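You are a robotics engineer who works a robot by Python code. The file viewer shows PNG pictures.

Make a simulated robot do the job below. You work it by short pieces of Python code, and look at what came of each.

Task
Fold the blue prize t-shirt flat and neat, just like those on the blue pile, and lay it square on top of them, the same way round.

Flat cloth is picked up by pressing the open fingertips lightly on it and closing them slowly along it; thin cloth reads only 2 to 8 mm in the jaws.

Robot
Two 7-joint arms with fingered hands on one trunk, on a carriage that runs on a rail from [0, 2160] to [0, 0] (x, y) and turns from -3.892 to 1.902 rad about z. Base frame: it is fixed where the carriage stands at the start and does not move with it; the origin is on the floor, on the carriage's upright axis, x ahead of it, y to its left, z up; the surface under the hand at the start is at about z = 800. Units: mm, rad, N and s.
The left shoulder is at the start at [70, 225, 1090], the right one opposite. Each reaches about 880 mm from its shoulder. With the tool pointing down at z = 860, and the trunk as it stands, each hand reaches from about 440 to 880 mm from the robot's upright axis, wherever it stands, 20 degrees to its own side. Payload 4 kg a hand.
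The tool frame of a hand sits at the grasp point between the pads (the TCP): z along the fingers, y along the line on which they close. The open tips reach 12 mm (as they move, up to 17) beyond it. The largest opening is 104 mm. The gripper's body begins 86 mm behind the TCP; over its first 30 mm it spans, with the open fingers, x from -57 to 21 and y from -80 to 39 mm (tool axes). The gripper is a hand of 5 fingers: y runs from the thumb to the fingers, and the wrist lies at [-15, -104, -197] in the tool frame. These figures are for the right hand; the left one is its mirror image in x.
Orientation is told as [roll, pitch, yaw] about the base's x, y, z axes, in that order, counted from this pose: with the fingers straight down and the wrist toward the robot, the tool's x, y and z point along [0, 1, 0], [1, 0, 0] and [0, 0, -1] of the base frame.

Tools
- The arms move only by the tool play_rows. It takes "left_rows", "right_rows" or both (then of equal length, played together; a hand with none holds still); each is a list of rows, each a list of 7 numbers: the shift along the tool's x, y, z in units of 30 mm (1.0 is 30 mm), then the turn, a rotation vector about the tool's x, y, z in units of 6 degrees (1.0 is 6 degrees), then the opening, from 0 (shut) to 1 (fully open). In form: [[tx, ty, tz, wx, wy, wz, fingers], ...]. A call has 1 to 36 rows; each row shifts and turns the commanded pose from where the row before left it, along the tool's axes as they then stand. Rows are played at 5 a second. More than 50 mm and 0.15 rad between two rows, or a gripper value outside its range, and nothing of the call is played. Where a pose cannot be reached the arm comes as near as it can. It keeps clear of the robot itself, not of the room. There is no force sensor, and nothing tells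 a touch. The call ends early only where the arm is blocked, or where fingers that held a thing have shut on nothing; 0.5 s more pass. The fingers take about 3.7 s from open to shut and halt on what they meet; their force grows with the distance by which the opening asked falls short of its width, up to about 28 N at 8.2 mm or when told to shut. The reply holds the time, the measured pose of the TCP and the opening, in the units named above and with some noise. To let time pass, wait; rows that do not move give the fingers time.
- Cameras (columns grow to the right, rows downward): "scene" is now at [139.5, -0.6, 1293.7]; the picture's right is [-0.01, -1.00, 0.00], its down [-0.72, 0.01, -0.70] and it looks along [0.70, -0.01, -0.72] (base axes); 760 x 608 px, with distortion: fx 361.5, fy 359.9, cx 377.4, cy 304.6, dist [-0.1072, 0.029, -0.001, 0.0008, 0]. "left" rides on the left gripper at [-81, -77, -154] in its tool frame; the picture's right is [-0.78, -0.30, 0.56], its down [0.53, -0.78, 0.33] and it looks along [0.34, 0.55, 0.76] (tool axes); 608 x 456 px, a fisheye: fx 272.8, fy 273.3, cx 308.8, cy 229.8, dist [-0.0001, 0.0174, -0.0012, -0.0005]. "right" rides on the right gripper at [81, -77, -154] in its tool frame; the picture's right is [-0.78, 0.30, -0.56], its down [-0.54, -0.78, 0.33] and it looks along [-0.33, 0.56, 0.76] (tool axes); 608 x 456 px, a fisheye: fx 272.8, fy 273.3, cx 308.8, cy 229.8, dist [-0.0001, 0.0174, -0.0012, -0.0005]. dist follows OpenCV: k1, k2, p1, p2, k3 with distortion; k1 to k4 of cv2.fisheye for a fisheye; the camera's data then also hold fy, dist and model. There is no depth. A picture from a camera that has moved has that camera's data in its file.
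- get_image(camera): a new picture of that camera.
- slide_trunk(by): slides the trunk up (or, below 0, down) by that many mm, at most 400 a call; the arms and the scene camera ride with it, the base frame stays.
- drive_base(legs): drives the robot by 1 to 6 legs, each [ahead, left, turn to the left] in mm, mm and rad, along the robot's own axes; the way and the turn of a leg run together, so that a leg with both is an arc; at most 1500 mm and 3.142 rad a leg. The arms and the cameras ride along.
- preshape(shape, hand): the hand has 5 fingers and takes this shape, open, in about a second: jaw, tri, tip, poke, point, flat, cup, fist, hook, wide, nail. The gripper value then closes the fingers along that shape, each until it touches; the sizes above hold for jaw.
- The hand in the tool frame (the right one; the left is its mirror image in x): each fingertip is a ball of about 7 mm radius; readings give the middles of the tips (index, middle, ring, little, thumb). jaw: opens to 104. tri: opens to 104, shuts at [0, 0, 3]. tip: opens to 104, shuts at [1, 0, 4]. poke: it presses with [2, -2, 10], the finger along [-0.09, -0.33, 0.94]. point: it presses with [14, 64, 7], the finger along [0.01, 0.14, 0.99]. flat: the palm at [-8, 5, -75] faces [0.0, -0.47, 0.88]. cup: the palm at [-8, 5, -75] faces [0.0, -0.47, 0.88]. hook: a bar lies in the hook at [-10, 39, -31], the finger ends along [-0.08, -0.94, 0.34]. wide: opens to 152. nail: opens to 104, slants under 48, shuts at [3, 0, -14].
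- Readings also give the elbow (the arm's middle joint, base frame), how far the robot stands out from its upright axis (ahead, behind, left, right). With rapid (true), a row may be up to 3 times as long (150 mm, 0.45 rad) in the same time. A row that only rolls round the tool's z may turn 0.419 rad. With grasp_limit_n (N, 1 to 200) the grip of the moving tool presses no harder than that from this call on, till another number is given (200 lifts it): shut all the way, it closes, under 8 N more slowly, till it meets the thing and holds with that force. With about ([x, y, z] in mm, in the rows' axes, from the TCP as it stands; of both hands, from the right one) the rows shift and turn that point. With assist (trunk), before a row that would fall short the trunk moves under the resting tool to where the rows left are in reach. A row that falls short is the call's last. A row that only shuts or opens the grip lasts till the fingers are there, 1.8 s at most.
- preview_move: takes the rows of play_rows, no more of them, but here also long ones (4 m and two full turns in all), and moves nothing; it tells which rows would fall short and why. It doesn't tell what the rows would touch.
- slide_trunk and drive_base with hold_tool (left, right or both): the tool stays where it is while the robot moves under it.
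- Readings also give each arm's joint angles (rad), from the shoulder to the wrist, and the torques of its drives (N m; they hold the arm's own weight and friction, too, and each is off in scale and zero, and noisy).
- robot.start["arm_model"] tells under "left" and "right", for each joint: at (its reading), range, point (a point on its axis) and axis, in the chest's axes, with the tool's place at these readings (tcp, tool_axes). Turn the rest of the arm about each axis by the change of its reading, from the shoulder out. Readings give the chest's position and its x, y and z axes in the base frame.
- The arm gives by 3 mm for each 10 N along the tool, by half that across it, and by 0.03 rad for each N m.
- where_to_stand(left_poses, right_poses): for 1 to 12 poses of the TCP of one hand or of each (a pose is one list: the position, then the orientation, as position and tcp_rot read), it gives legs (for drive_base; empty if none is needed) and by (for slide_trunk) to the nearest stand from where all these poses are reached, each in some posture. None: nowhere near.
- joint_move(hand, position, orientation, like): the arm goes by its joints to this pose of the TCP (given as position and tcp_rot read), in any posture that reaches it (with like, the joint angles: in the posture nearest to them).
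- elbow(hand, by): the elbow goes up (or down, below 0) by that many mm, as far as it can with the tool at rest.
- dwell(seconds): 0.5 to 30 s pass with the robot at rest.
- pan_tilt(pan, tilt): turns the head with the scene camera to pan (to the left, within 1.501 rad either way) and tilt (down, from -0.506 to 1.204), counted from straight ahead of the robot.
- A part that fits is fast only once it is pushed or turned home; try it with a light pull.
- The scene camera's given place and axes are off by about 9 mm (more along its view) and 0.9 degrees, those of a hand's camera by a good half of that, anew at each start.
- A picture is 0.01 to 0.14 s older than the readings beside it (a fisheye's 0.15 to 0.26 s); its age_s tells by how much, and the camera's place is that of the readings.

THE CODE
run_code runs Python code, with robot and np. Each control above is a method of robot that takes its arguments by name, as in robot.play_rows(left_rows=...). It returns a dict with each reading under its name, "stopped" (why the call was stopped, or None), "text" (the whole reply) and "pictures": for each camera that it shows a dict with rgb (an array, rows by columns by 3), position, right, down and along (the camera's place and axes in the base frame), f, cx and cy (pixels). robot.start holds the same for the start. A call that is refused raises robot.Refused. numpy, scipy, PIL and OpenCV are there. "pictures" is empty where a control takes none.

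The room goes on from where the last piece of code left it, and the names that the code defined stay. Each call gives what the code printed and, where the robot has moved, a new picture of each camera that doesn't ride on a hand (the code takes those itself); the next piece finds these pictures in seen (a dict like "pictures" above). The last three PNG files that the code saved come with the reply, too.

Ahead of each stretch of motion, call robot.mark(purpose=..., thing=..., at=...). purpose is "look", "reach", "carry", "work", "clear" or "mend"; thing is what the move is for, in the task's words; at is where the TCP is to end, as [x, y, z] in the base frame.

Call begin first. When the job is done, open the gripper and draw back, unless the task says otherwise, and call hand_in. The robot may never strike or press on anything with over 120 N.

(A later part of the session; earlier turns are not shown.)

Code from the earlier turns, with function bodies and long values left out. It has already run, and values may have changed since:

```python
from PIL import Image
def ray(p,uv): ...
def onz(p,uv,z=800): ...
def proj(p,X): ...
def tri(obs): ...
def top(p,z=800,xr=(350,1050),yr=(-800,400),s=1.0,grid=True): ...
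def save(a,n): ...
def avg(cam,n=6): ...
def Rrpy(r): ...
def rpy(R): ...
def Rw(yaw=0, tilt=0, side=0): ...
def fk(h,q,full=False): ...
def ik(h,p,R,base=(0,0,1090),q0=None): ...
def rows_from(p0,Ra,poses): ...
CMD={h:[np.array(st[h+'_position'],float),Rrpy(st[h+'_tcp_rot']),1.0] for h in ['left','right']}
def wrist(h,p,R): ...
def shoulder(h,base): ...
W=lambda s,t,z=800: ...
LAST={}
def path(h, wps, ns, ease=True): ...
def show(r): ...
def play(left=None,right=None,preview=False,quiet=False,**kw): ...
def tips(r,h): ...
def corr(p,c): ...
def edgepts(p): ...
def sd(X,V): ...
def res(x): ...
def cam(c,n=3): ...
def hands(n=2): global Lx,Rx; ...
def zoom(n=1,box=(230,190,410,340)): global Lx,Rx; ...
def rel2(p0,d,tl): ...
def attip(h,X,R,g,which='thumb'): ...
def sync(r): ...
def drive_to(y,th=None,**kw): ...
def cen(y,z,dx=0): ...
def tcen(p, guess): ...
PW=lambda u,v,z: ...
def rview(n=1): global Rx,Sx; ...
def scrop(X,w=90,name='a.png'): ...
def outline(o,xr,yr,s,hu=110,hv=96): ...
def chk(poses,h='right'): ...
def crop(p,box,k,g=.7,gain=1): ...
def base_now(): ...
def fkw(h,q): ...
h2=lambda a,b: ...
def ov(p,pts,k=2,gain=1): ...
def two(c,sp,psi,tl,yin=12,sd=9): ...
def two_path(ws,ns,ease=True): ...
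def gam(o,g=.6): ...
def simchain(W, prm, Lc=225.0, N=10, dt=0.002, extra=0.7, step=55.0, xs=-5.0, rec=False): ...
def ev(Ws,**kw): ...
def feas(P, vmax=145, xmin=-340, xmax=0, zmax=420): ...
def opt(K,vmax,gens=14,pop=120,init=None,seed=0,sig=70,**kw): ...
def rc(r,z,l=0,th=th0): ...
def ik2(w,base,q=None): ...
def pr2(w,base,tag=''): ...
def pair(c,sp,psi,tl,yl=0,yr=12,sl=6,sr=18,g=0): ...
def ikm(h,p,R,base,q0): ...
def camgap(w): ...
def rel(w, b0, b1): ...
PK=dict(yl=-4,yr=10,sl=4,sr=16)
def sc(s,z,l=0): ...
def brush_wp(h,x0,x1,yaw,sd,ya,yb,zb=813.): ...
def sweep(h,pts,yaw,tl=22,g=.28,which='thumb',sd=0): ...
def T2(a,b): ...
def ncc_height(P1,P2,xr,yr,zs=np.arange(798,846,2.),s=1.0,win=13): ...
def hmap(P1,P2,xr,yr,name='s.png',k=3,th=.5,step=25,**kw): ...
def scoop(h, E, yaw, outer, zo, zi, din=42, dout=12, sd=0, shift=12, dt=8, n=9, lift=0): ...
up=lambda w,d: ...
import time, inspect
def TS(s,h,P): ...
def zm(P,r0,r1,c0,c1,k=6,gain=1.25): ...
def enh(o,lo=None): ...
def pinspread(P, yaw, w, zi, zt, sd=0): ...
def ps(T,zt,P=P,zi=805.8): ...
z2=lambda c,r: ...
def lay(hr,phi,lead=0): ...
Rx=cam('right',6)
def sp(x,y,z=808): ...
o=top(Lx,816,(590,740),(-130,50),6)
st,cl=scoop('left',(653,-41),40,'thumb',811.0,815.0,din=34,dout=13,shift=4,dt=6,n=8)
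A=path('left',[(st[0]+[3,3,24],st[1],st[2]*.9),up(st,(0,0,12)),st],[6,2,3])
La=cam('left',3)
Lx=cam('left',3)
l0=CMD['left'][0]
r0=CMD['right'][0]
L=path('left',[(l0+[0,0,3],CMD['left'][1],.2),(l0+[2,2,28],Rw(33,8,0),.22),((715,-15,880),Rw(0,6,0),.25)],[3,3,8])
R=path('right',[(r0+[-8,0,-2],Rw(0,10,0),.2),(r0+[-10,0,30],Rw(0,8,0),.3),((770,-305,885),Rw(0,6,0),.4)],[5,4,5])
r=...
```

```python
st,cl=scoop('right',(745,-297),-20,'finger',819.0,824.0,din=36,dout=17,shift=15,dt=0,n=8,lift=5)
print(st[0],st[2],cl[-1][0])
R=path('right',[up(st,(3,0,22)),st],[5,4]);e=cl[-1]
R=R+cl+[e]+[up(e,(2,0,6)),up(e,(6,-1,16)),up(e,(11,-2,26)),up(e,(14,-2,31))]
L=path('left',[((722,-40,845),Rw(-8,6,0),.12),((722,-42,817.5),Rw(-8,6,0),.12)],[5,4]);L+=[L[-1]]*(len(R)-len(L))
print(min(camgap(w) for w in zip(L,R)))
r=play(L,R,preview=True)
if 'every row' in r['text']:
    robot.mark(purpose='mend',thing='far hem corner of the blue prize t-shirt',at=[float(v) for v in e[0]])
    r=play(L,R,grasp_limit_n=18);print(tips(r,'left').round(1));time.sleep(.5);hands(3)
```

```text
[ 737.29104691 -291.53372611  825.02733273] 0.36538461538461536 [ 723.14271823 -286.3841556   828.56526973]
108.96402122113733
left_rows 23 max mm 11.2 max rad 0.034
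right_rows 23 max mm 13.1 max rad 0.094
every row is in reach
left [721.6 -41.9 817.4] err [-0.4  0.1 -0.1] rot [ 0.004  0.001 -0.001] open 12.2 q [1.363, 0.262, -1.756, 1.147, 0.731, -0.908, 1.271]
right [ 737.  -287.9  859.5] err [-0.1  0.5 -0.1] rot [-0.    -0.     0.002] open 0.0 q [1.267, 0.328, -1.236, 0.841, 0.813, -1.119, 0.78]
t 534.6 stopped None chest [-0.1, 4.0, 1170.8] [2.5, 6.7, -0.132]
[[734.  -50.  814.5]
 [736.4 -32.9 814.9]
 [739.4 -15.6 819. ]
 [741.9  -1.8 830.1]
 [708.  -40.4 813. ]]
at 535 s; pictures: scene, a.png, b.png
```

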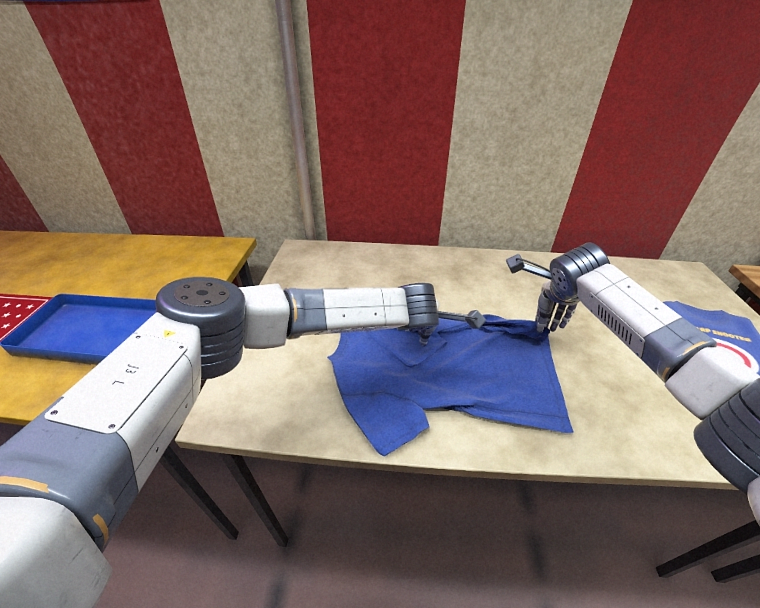

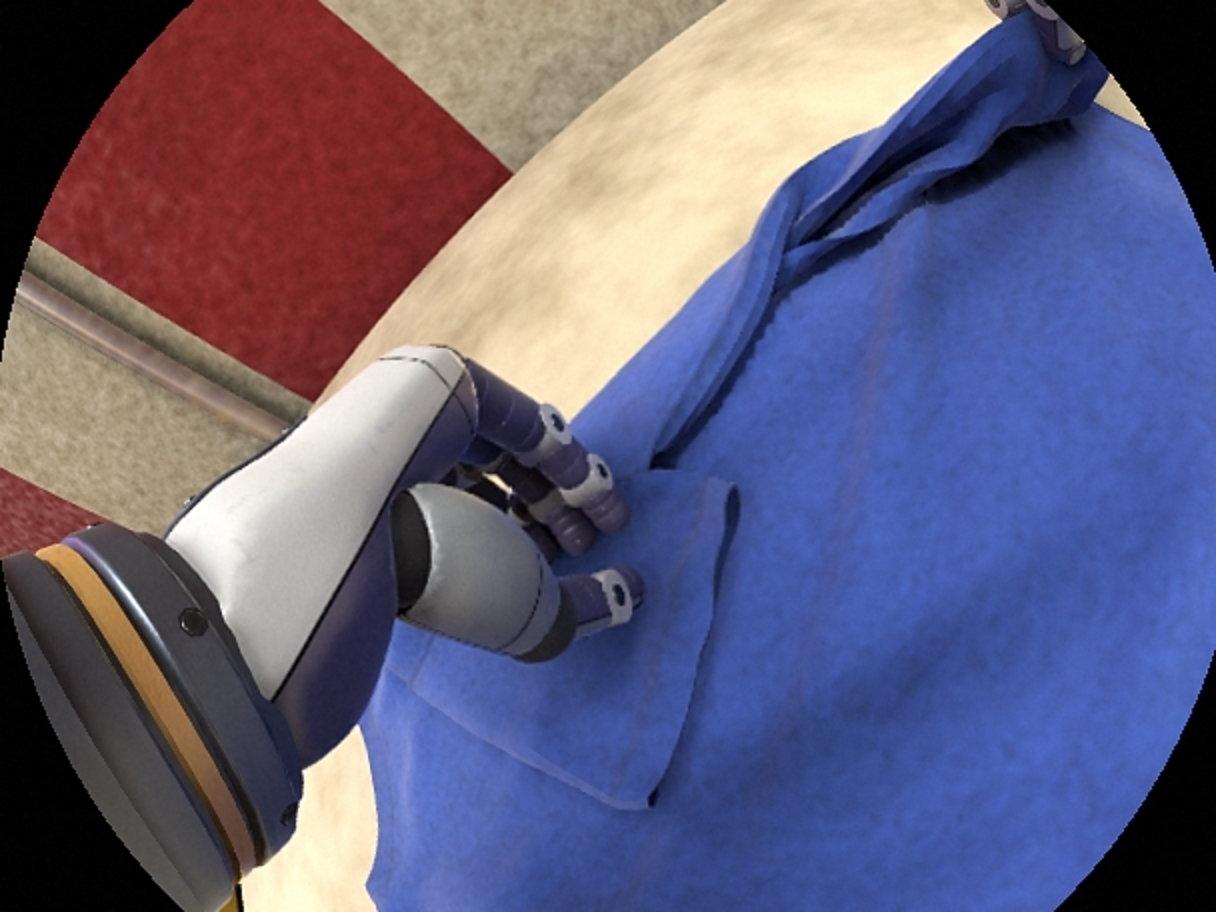

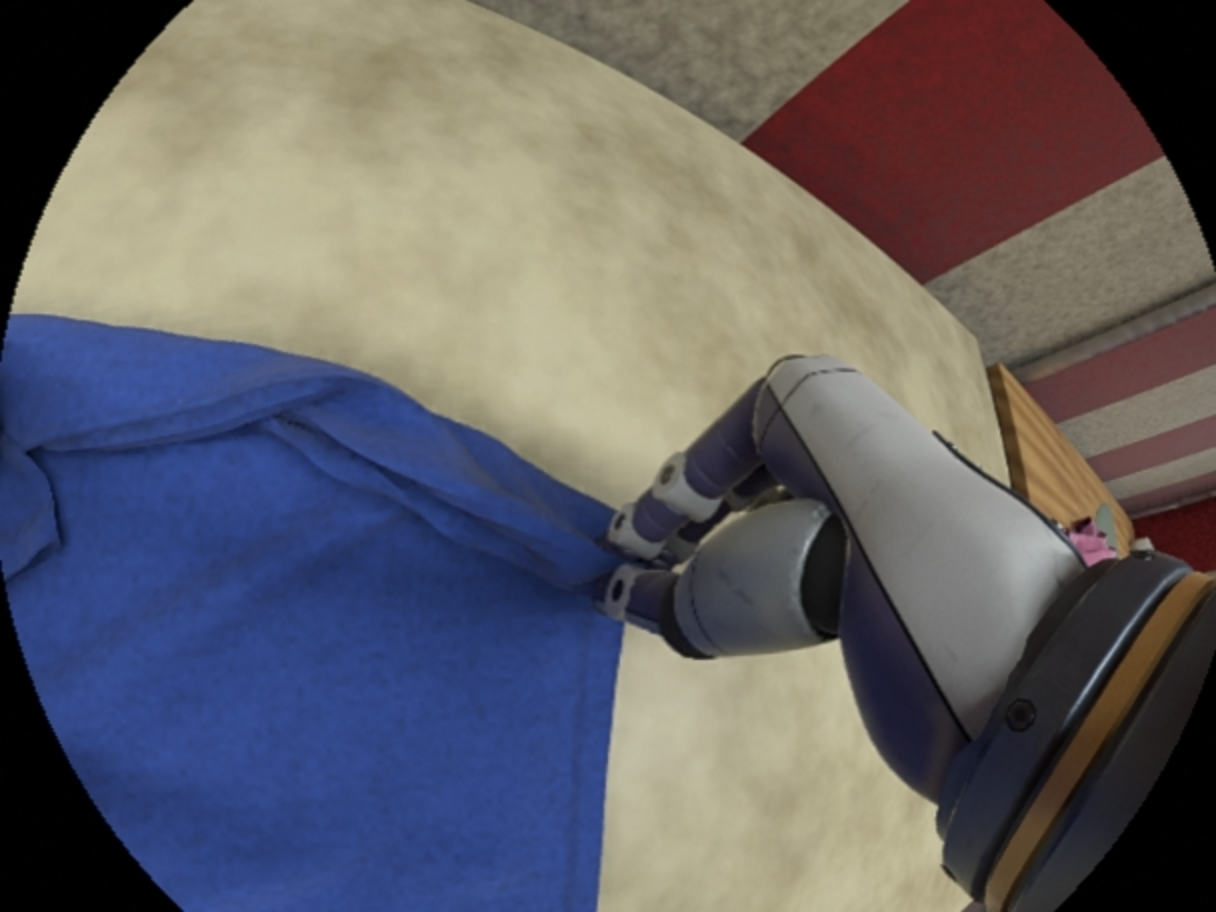

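```python
S=cam('scene',8);Lx=cam('left',6);Rx=cam('right',6)
save(zm(S,295,365,455,585,11,1.4),'s.png');save(zm(Lx,0,160,370,590,6,1.1),'a.png');save(zm(Rx,170,340,110,360,6,1.7),'b.png');print(LAST['r']['right_fingertips'])
```

```text
[[5.3, 3.1, 3.3], [-11.3, 2.0, 3.6], [-27.6, -0.4, 0.1], [-42.7, 1.9, -12.4], [-0.6, -9.3, 4.3]]
at 535 s; pictures: s.png, a.png, b.png
```

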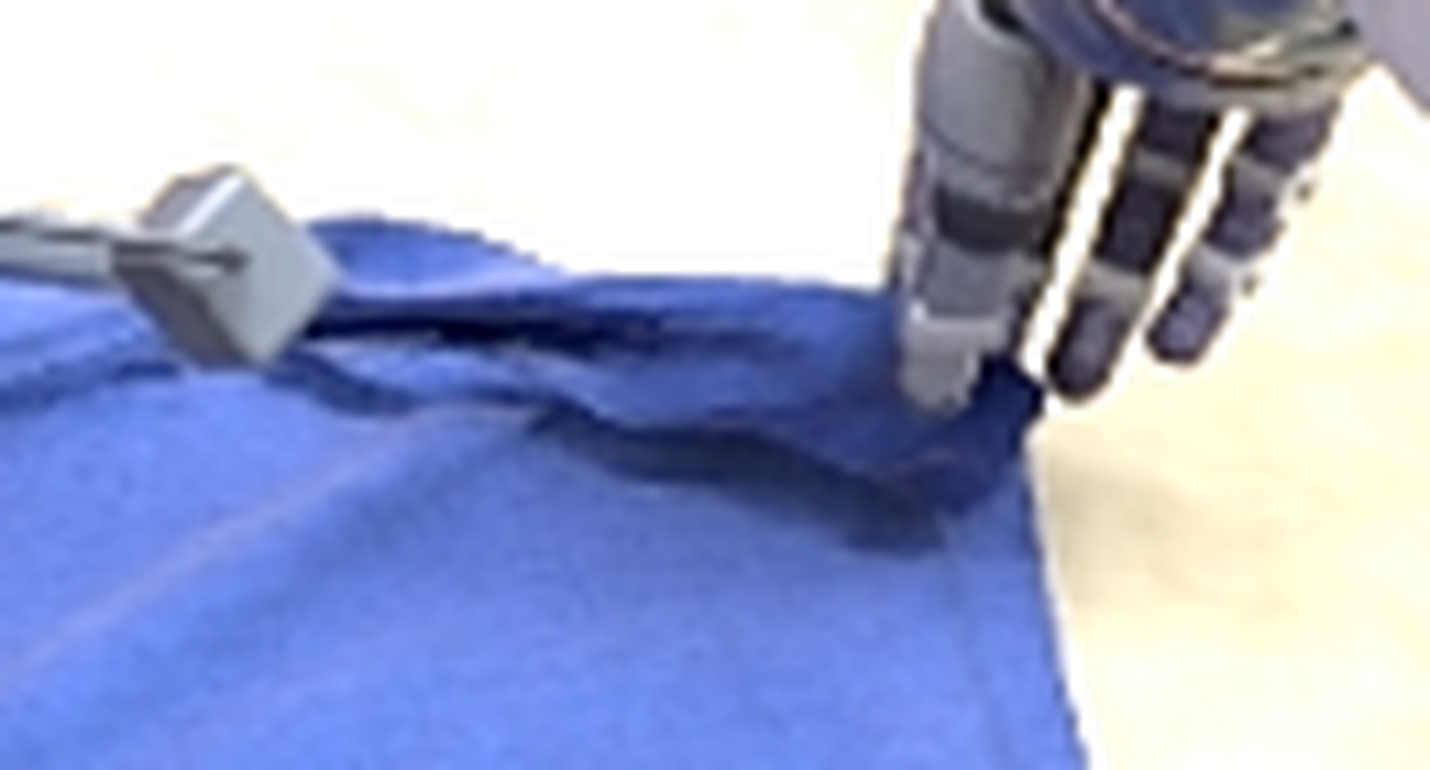

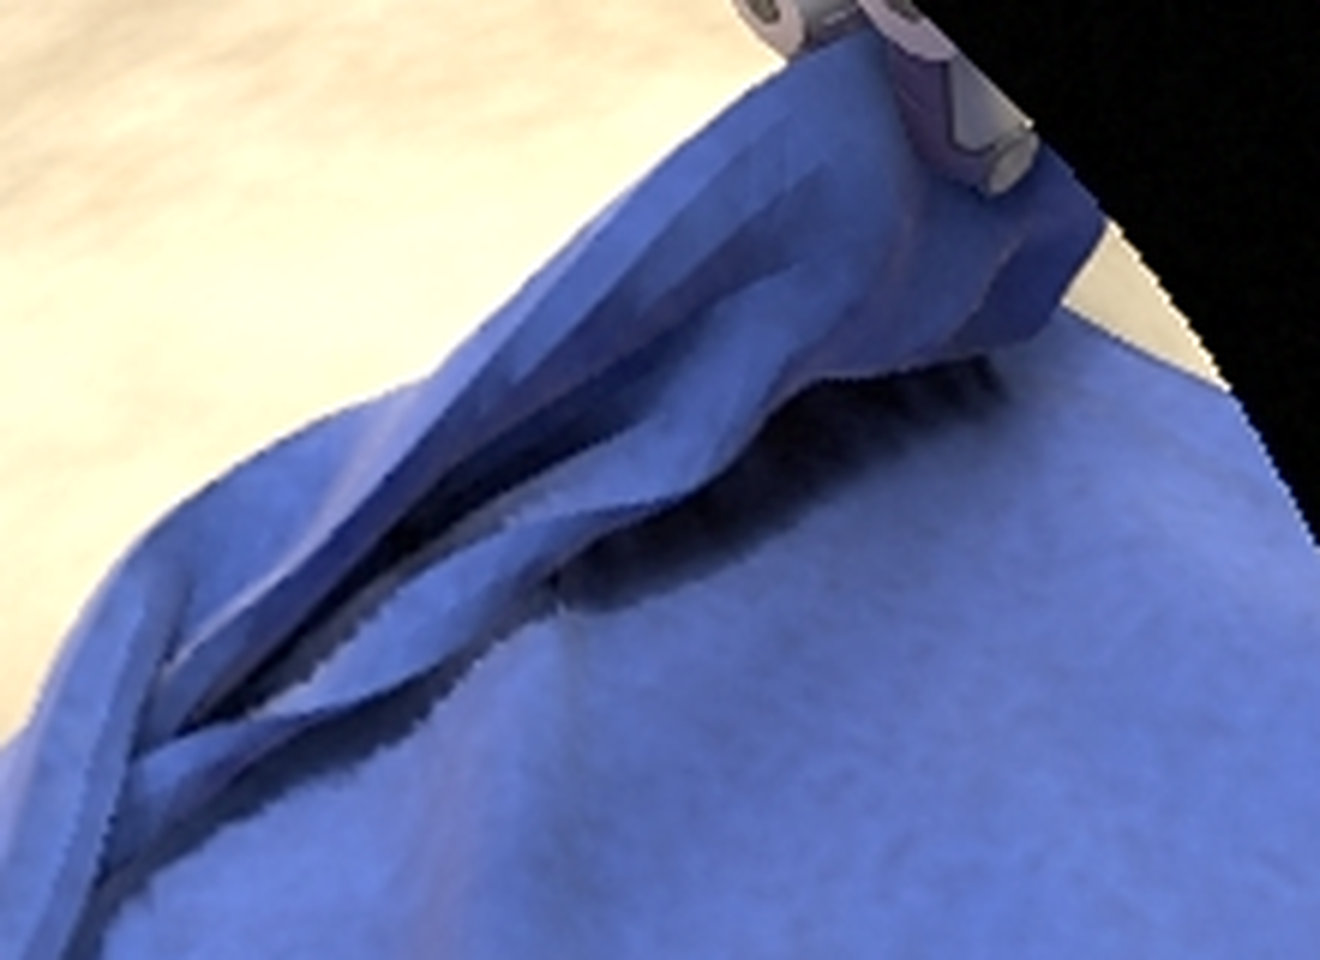

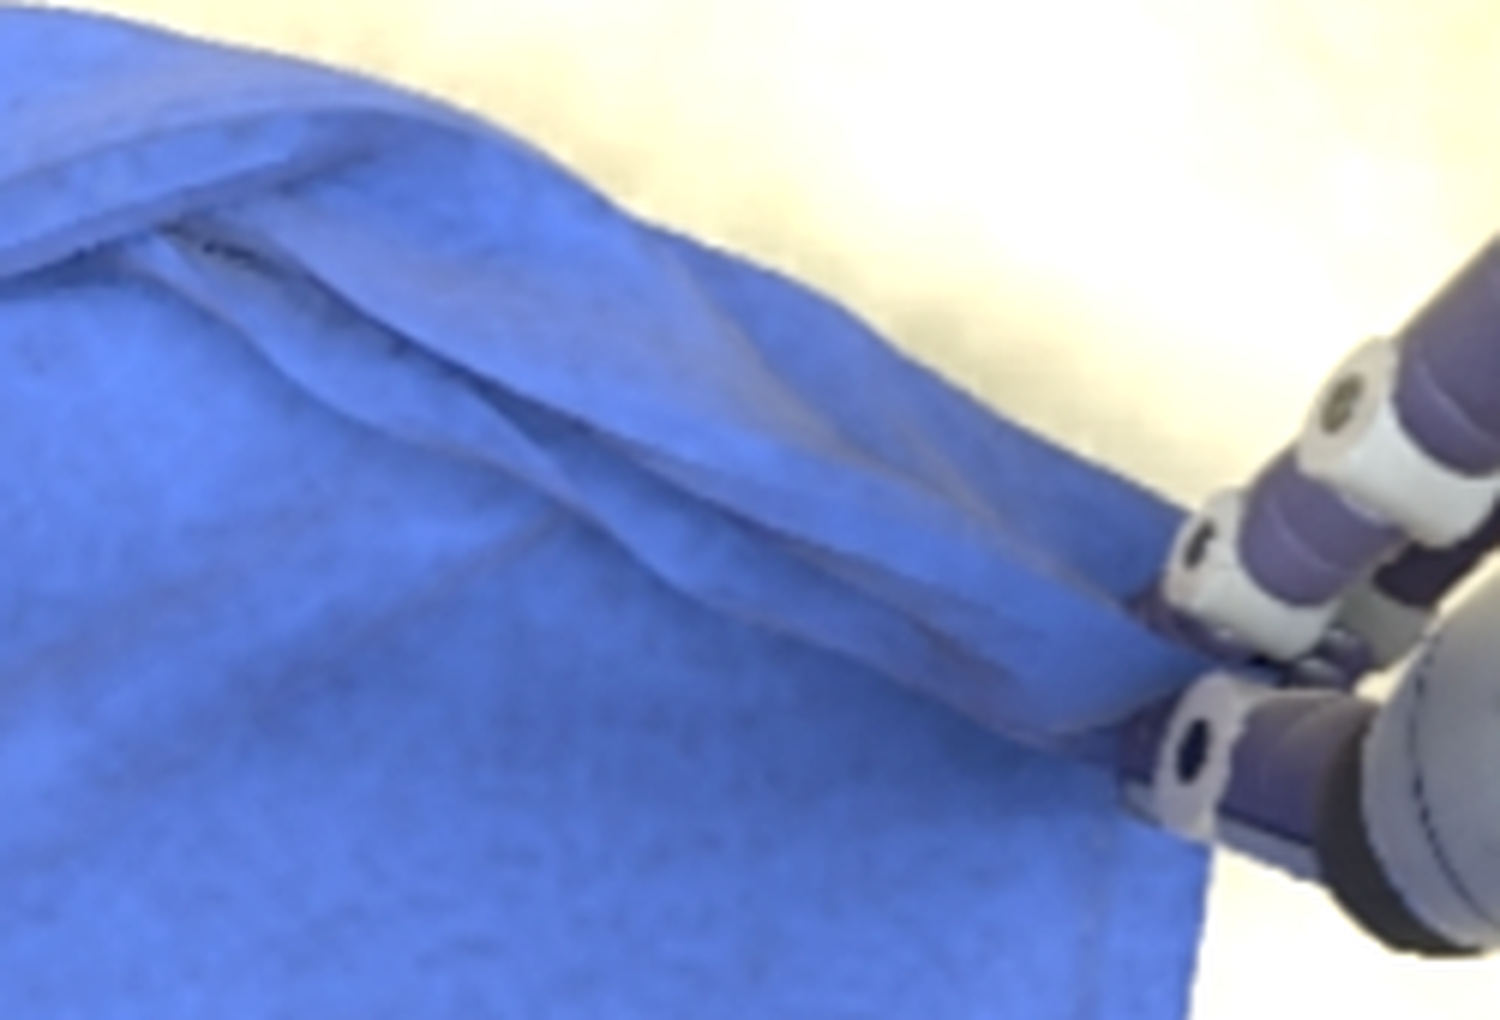

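```python
import inspect,time
print(CMD)
print(PK)
S=cam('scene'); hands(1)
```

```text
{'left': [array([722. , -42. , 817.5]), array([[ 1.39173101e-01,  9.84843277e-01,  1.03511199e-01],
       [ 9.90268069e-01, -1.38410696e-01, -1.45475504e-02],
       [ 1.38777878e-17,  1.04528463e-01, -9.94521895e-01]]), 0.12], 'right': [array([ 737.14271823, -288.3841556 ,  859.56526973]), array([[ 0.34202014,  0.93690634, -0.07230999],
       [ 0.93969262, -0.34100602,  0.02631868],
       [ 0.        , -0.07695068, -0.9970349 ]]), 0.0]}
{'yl': -4, 'yr': 10, 'sl': 4, 'sr': 16}
at 535 s; pictures: a.png, b.png
```

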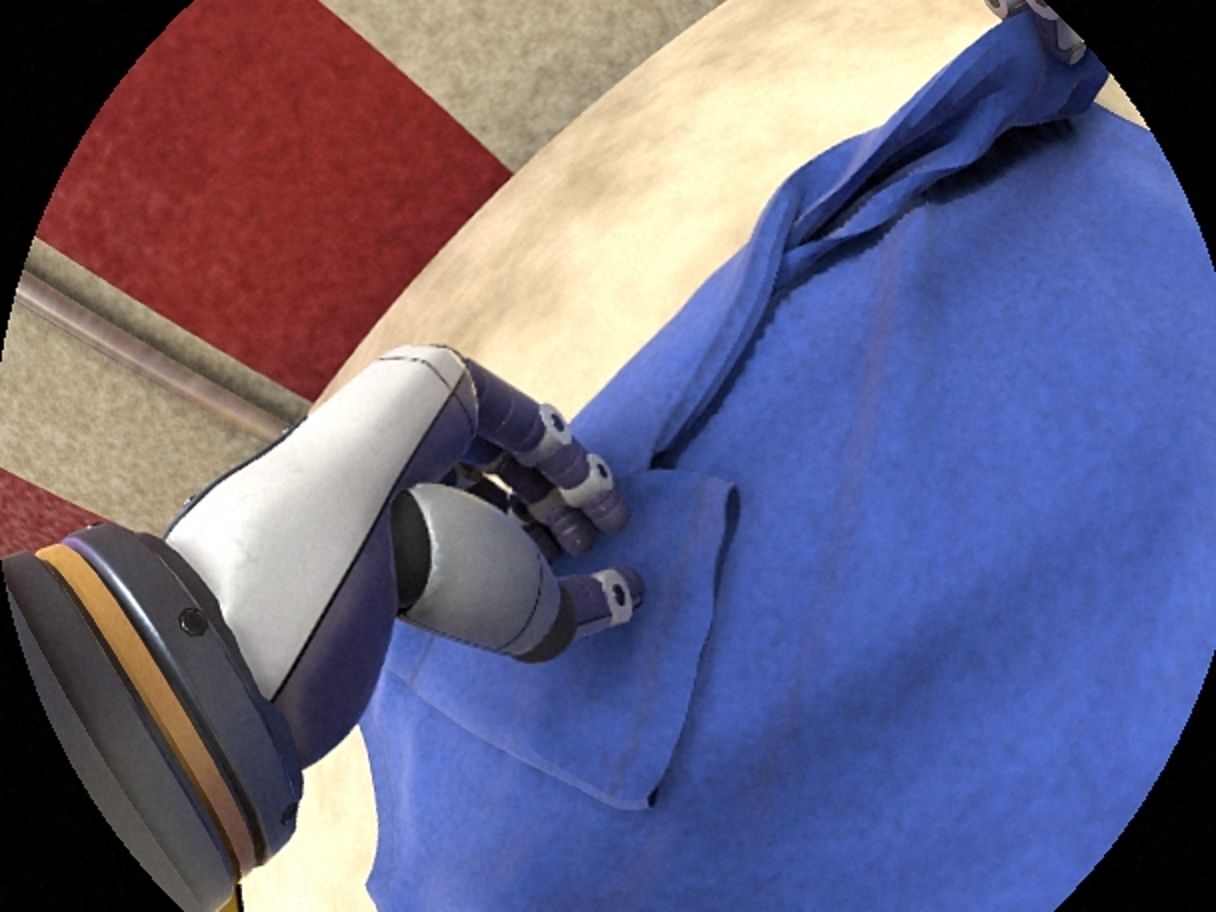

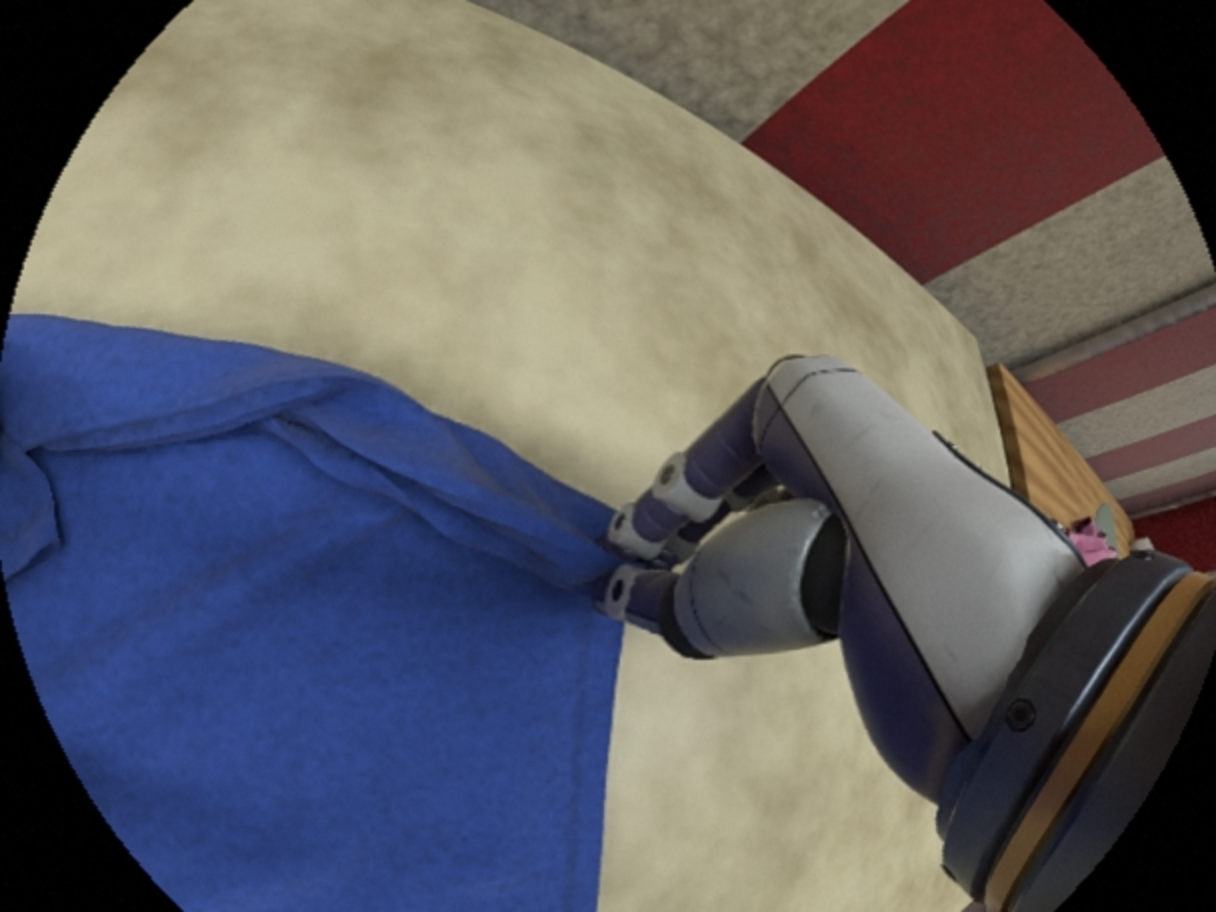

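```python
S=cam('scene',4);hands(4)
save(np.array(Image.fromarray(S['rgb']).resize((1520,1216),Image.BICUBIC)),'s.png')
save(zm(Lx,0,170,340,580,5,1.1),'a.png');save(zm(Rx,150,330,80,340,5,1.7),'b.png')
```

```text
at 535 s; pictures: s.png, a.png, b.png
```

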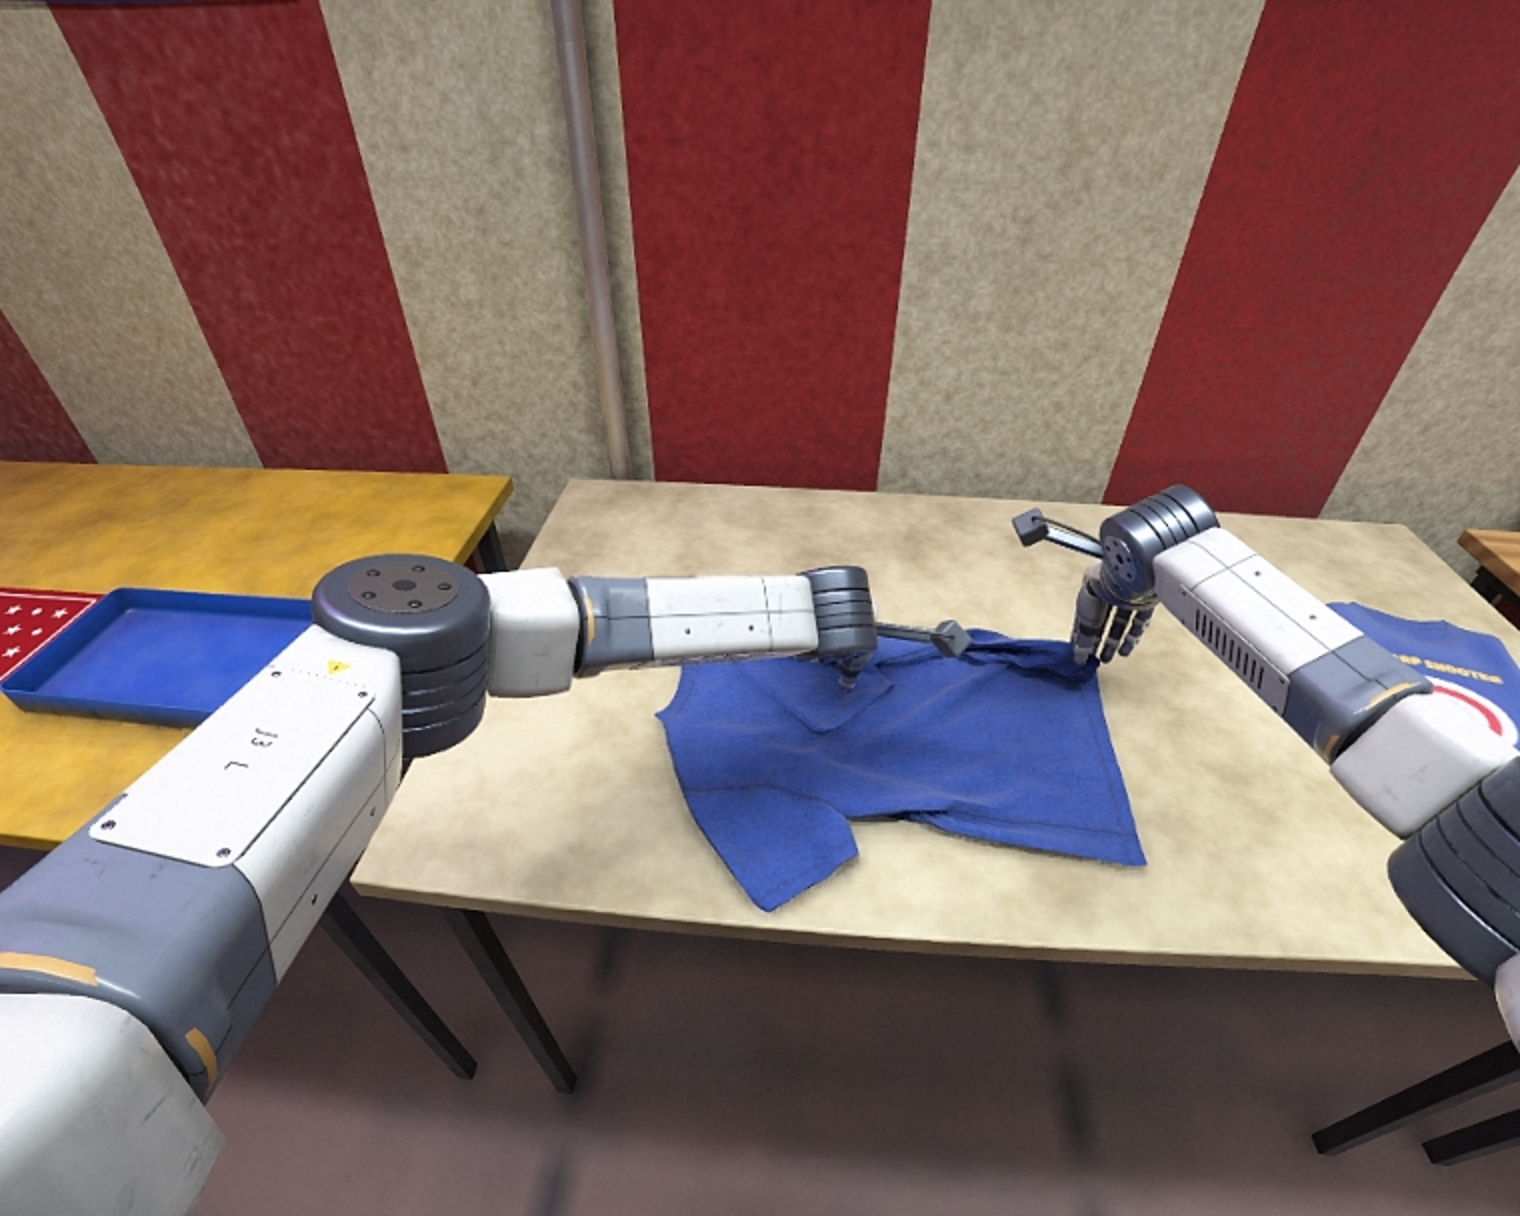

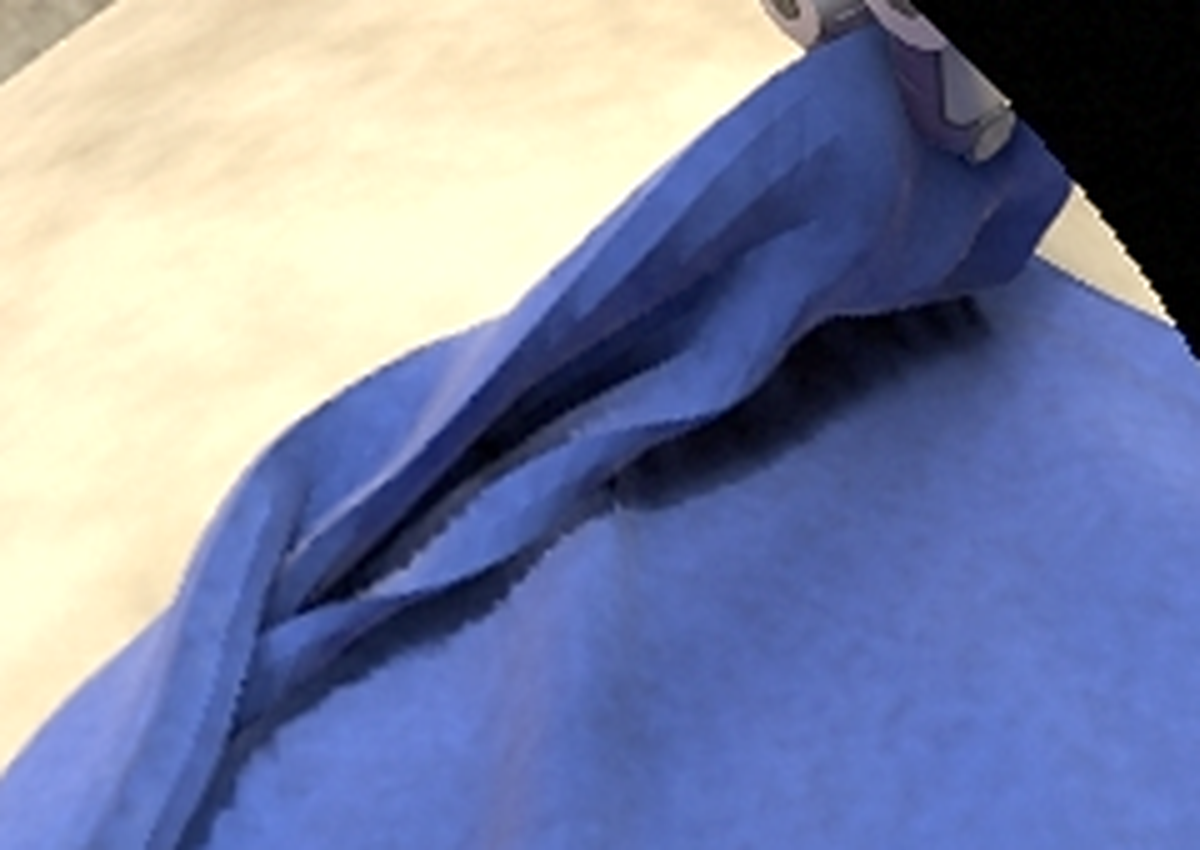

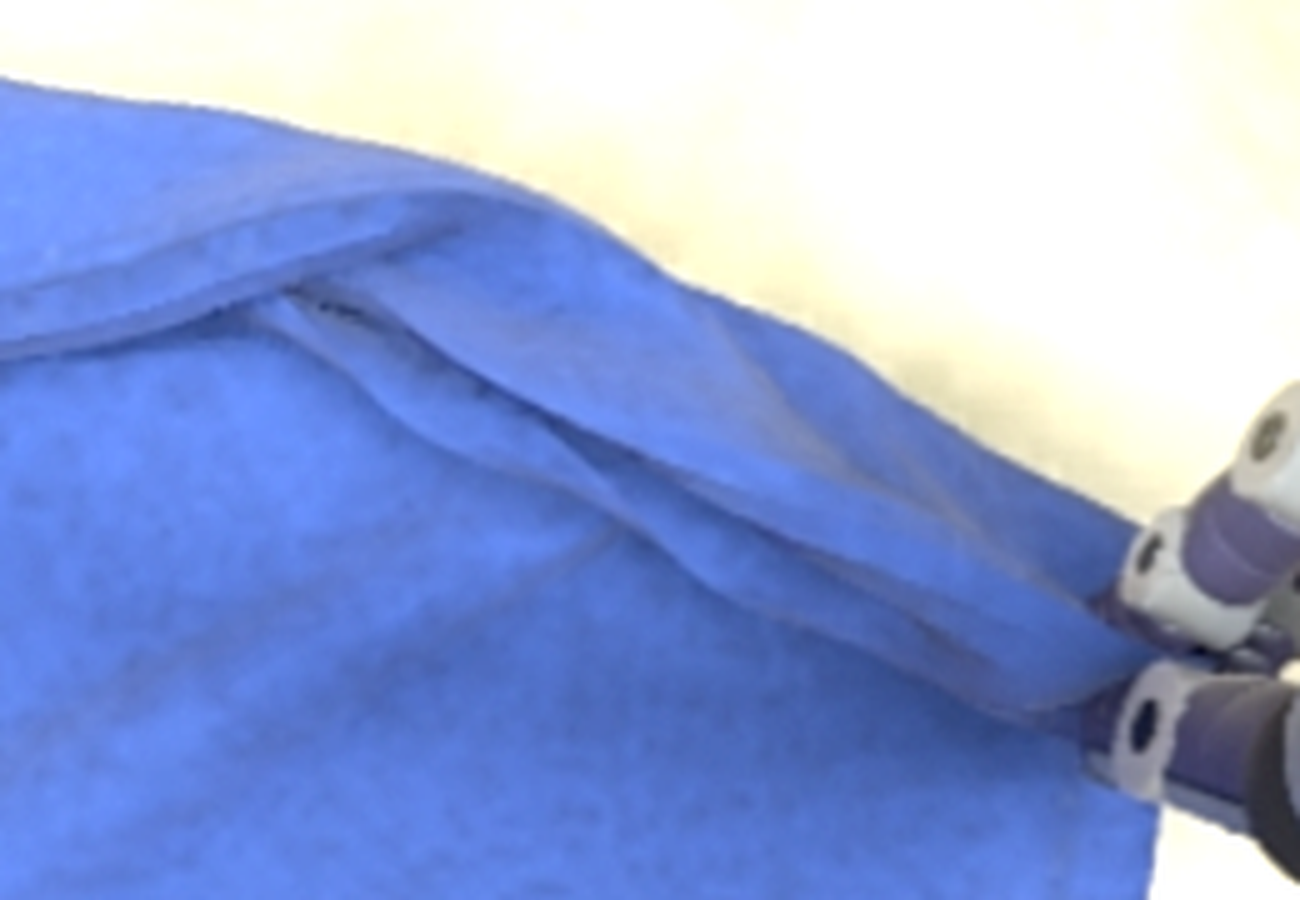

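```python
w=(np.array([775,-292,880.]),Rw(-20,-2,0),0)
ps_=path('right',[w],[4]);print(chk(ps_))
robot.mark(purpose='work',thing='blue prize t-shirt',at=w[0].tolist())
r=play(right=ps_);time.sleep(.4);hands(2)
```

```text
every row is in reach
left [721.7 -41.8 817.3] err [-0.3  0.2 -0.2] rot [ 0.004  0.001 -0.001] open 12.2 q [1.363, 0.262, -1.756, 1.147, 0.731, -0.908, 1.271]
right [ 774.9 -292.3  879.9] err [-0.1 -0.3 -0.1] rot [0.001 0.002 0.   ] open 0.0 q [1.337, 0.188, -1.206, 0.546, 0.831, -1.025, 0.644]
t 535.9 stopped None chest [0.0, 4.3, 1170.8] [2.5, 6.7, -0.132]
at 536 s; pictures: scene, a.png, b.png
```

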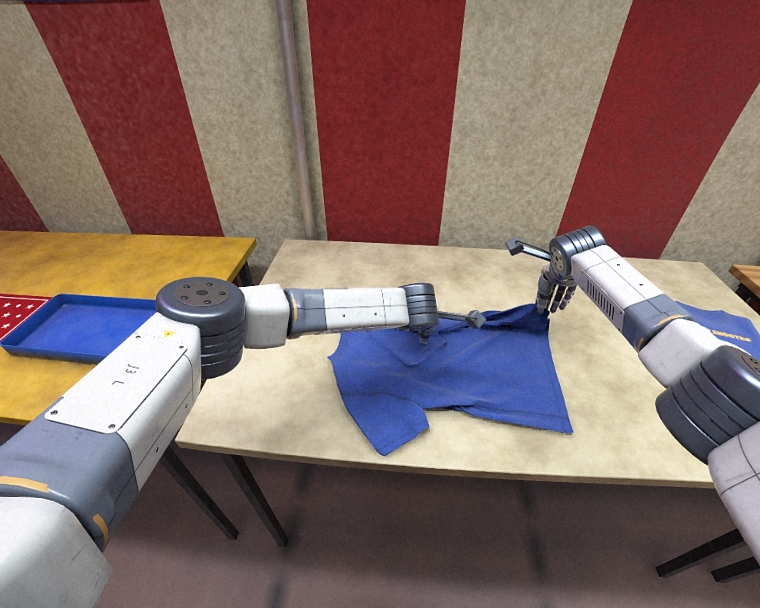

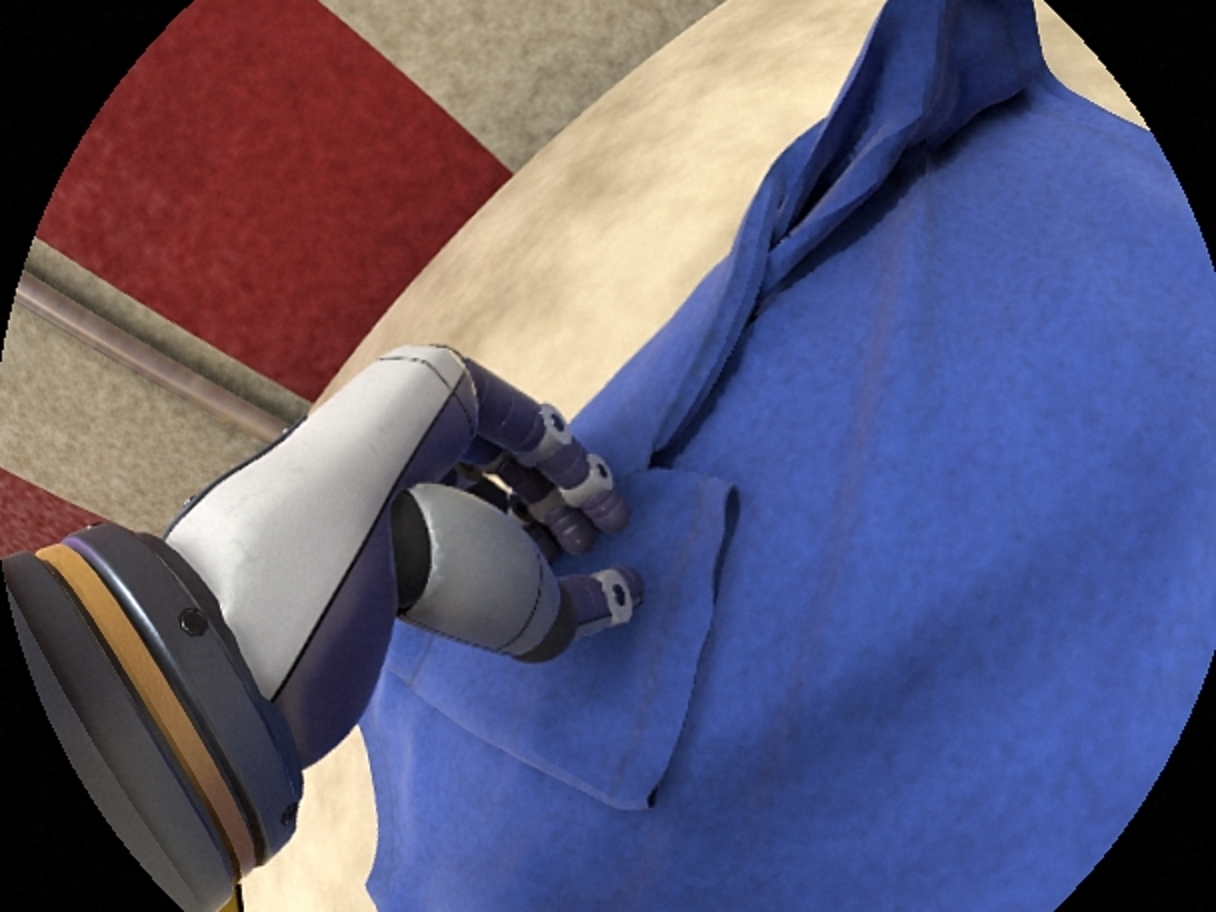

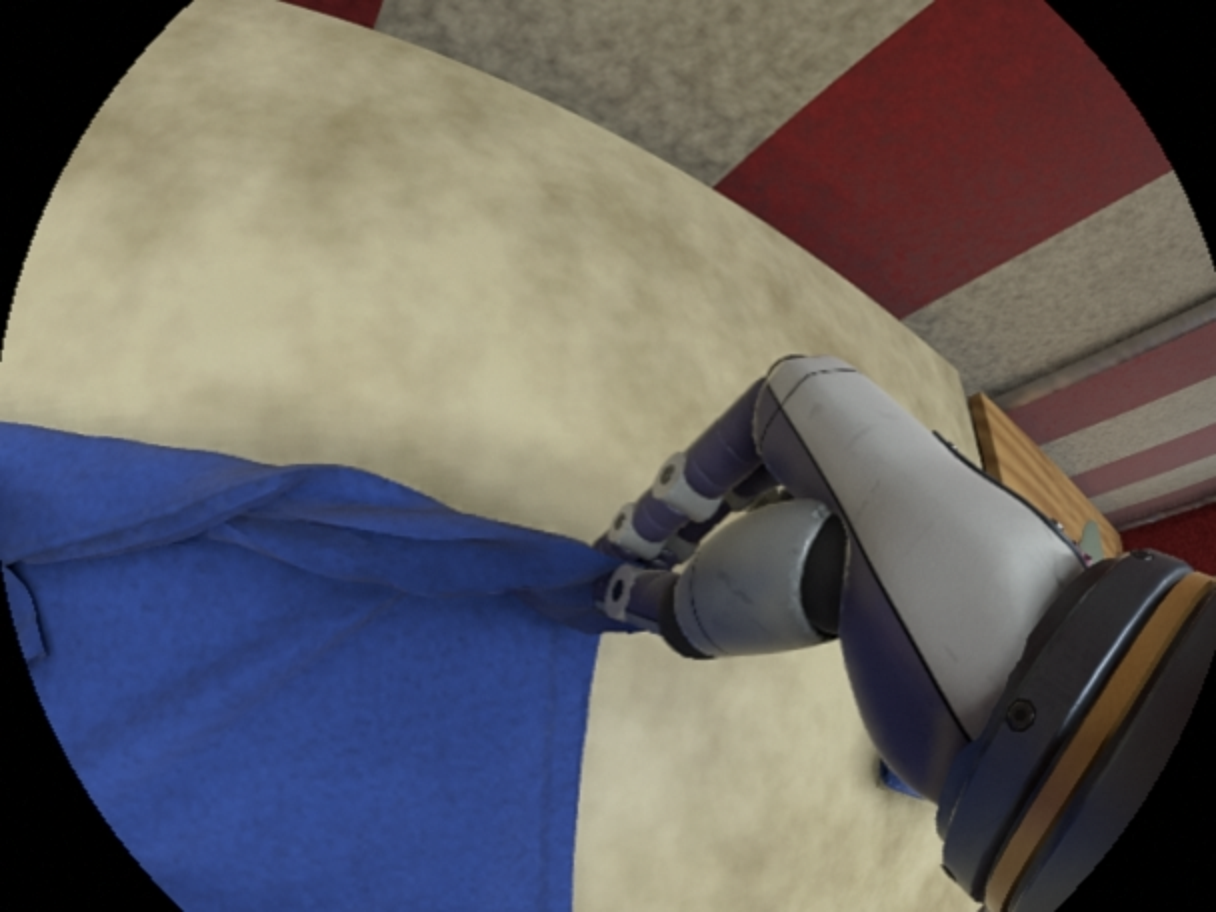

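```python
S=cam('scene',5);hands(4)
save(zm(S,280,360,450,590,9,1.4),'s.png')
save(zm(Lx,0,170,340,580,5,1.3),'a.png');save(zm(Rx,200,350,70,340,5,1.8),'b.png')
```

```text
at 536 s; pictures: s.png, a.png, b.png
```

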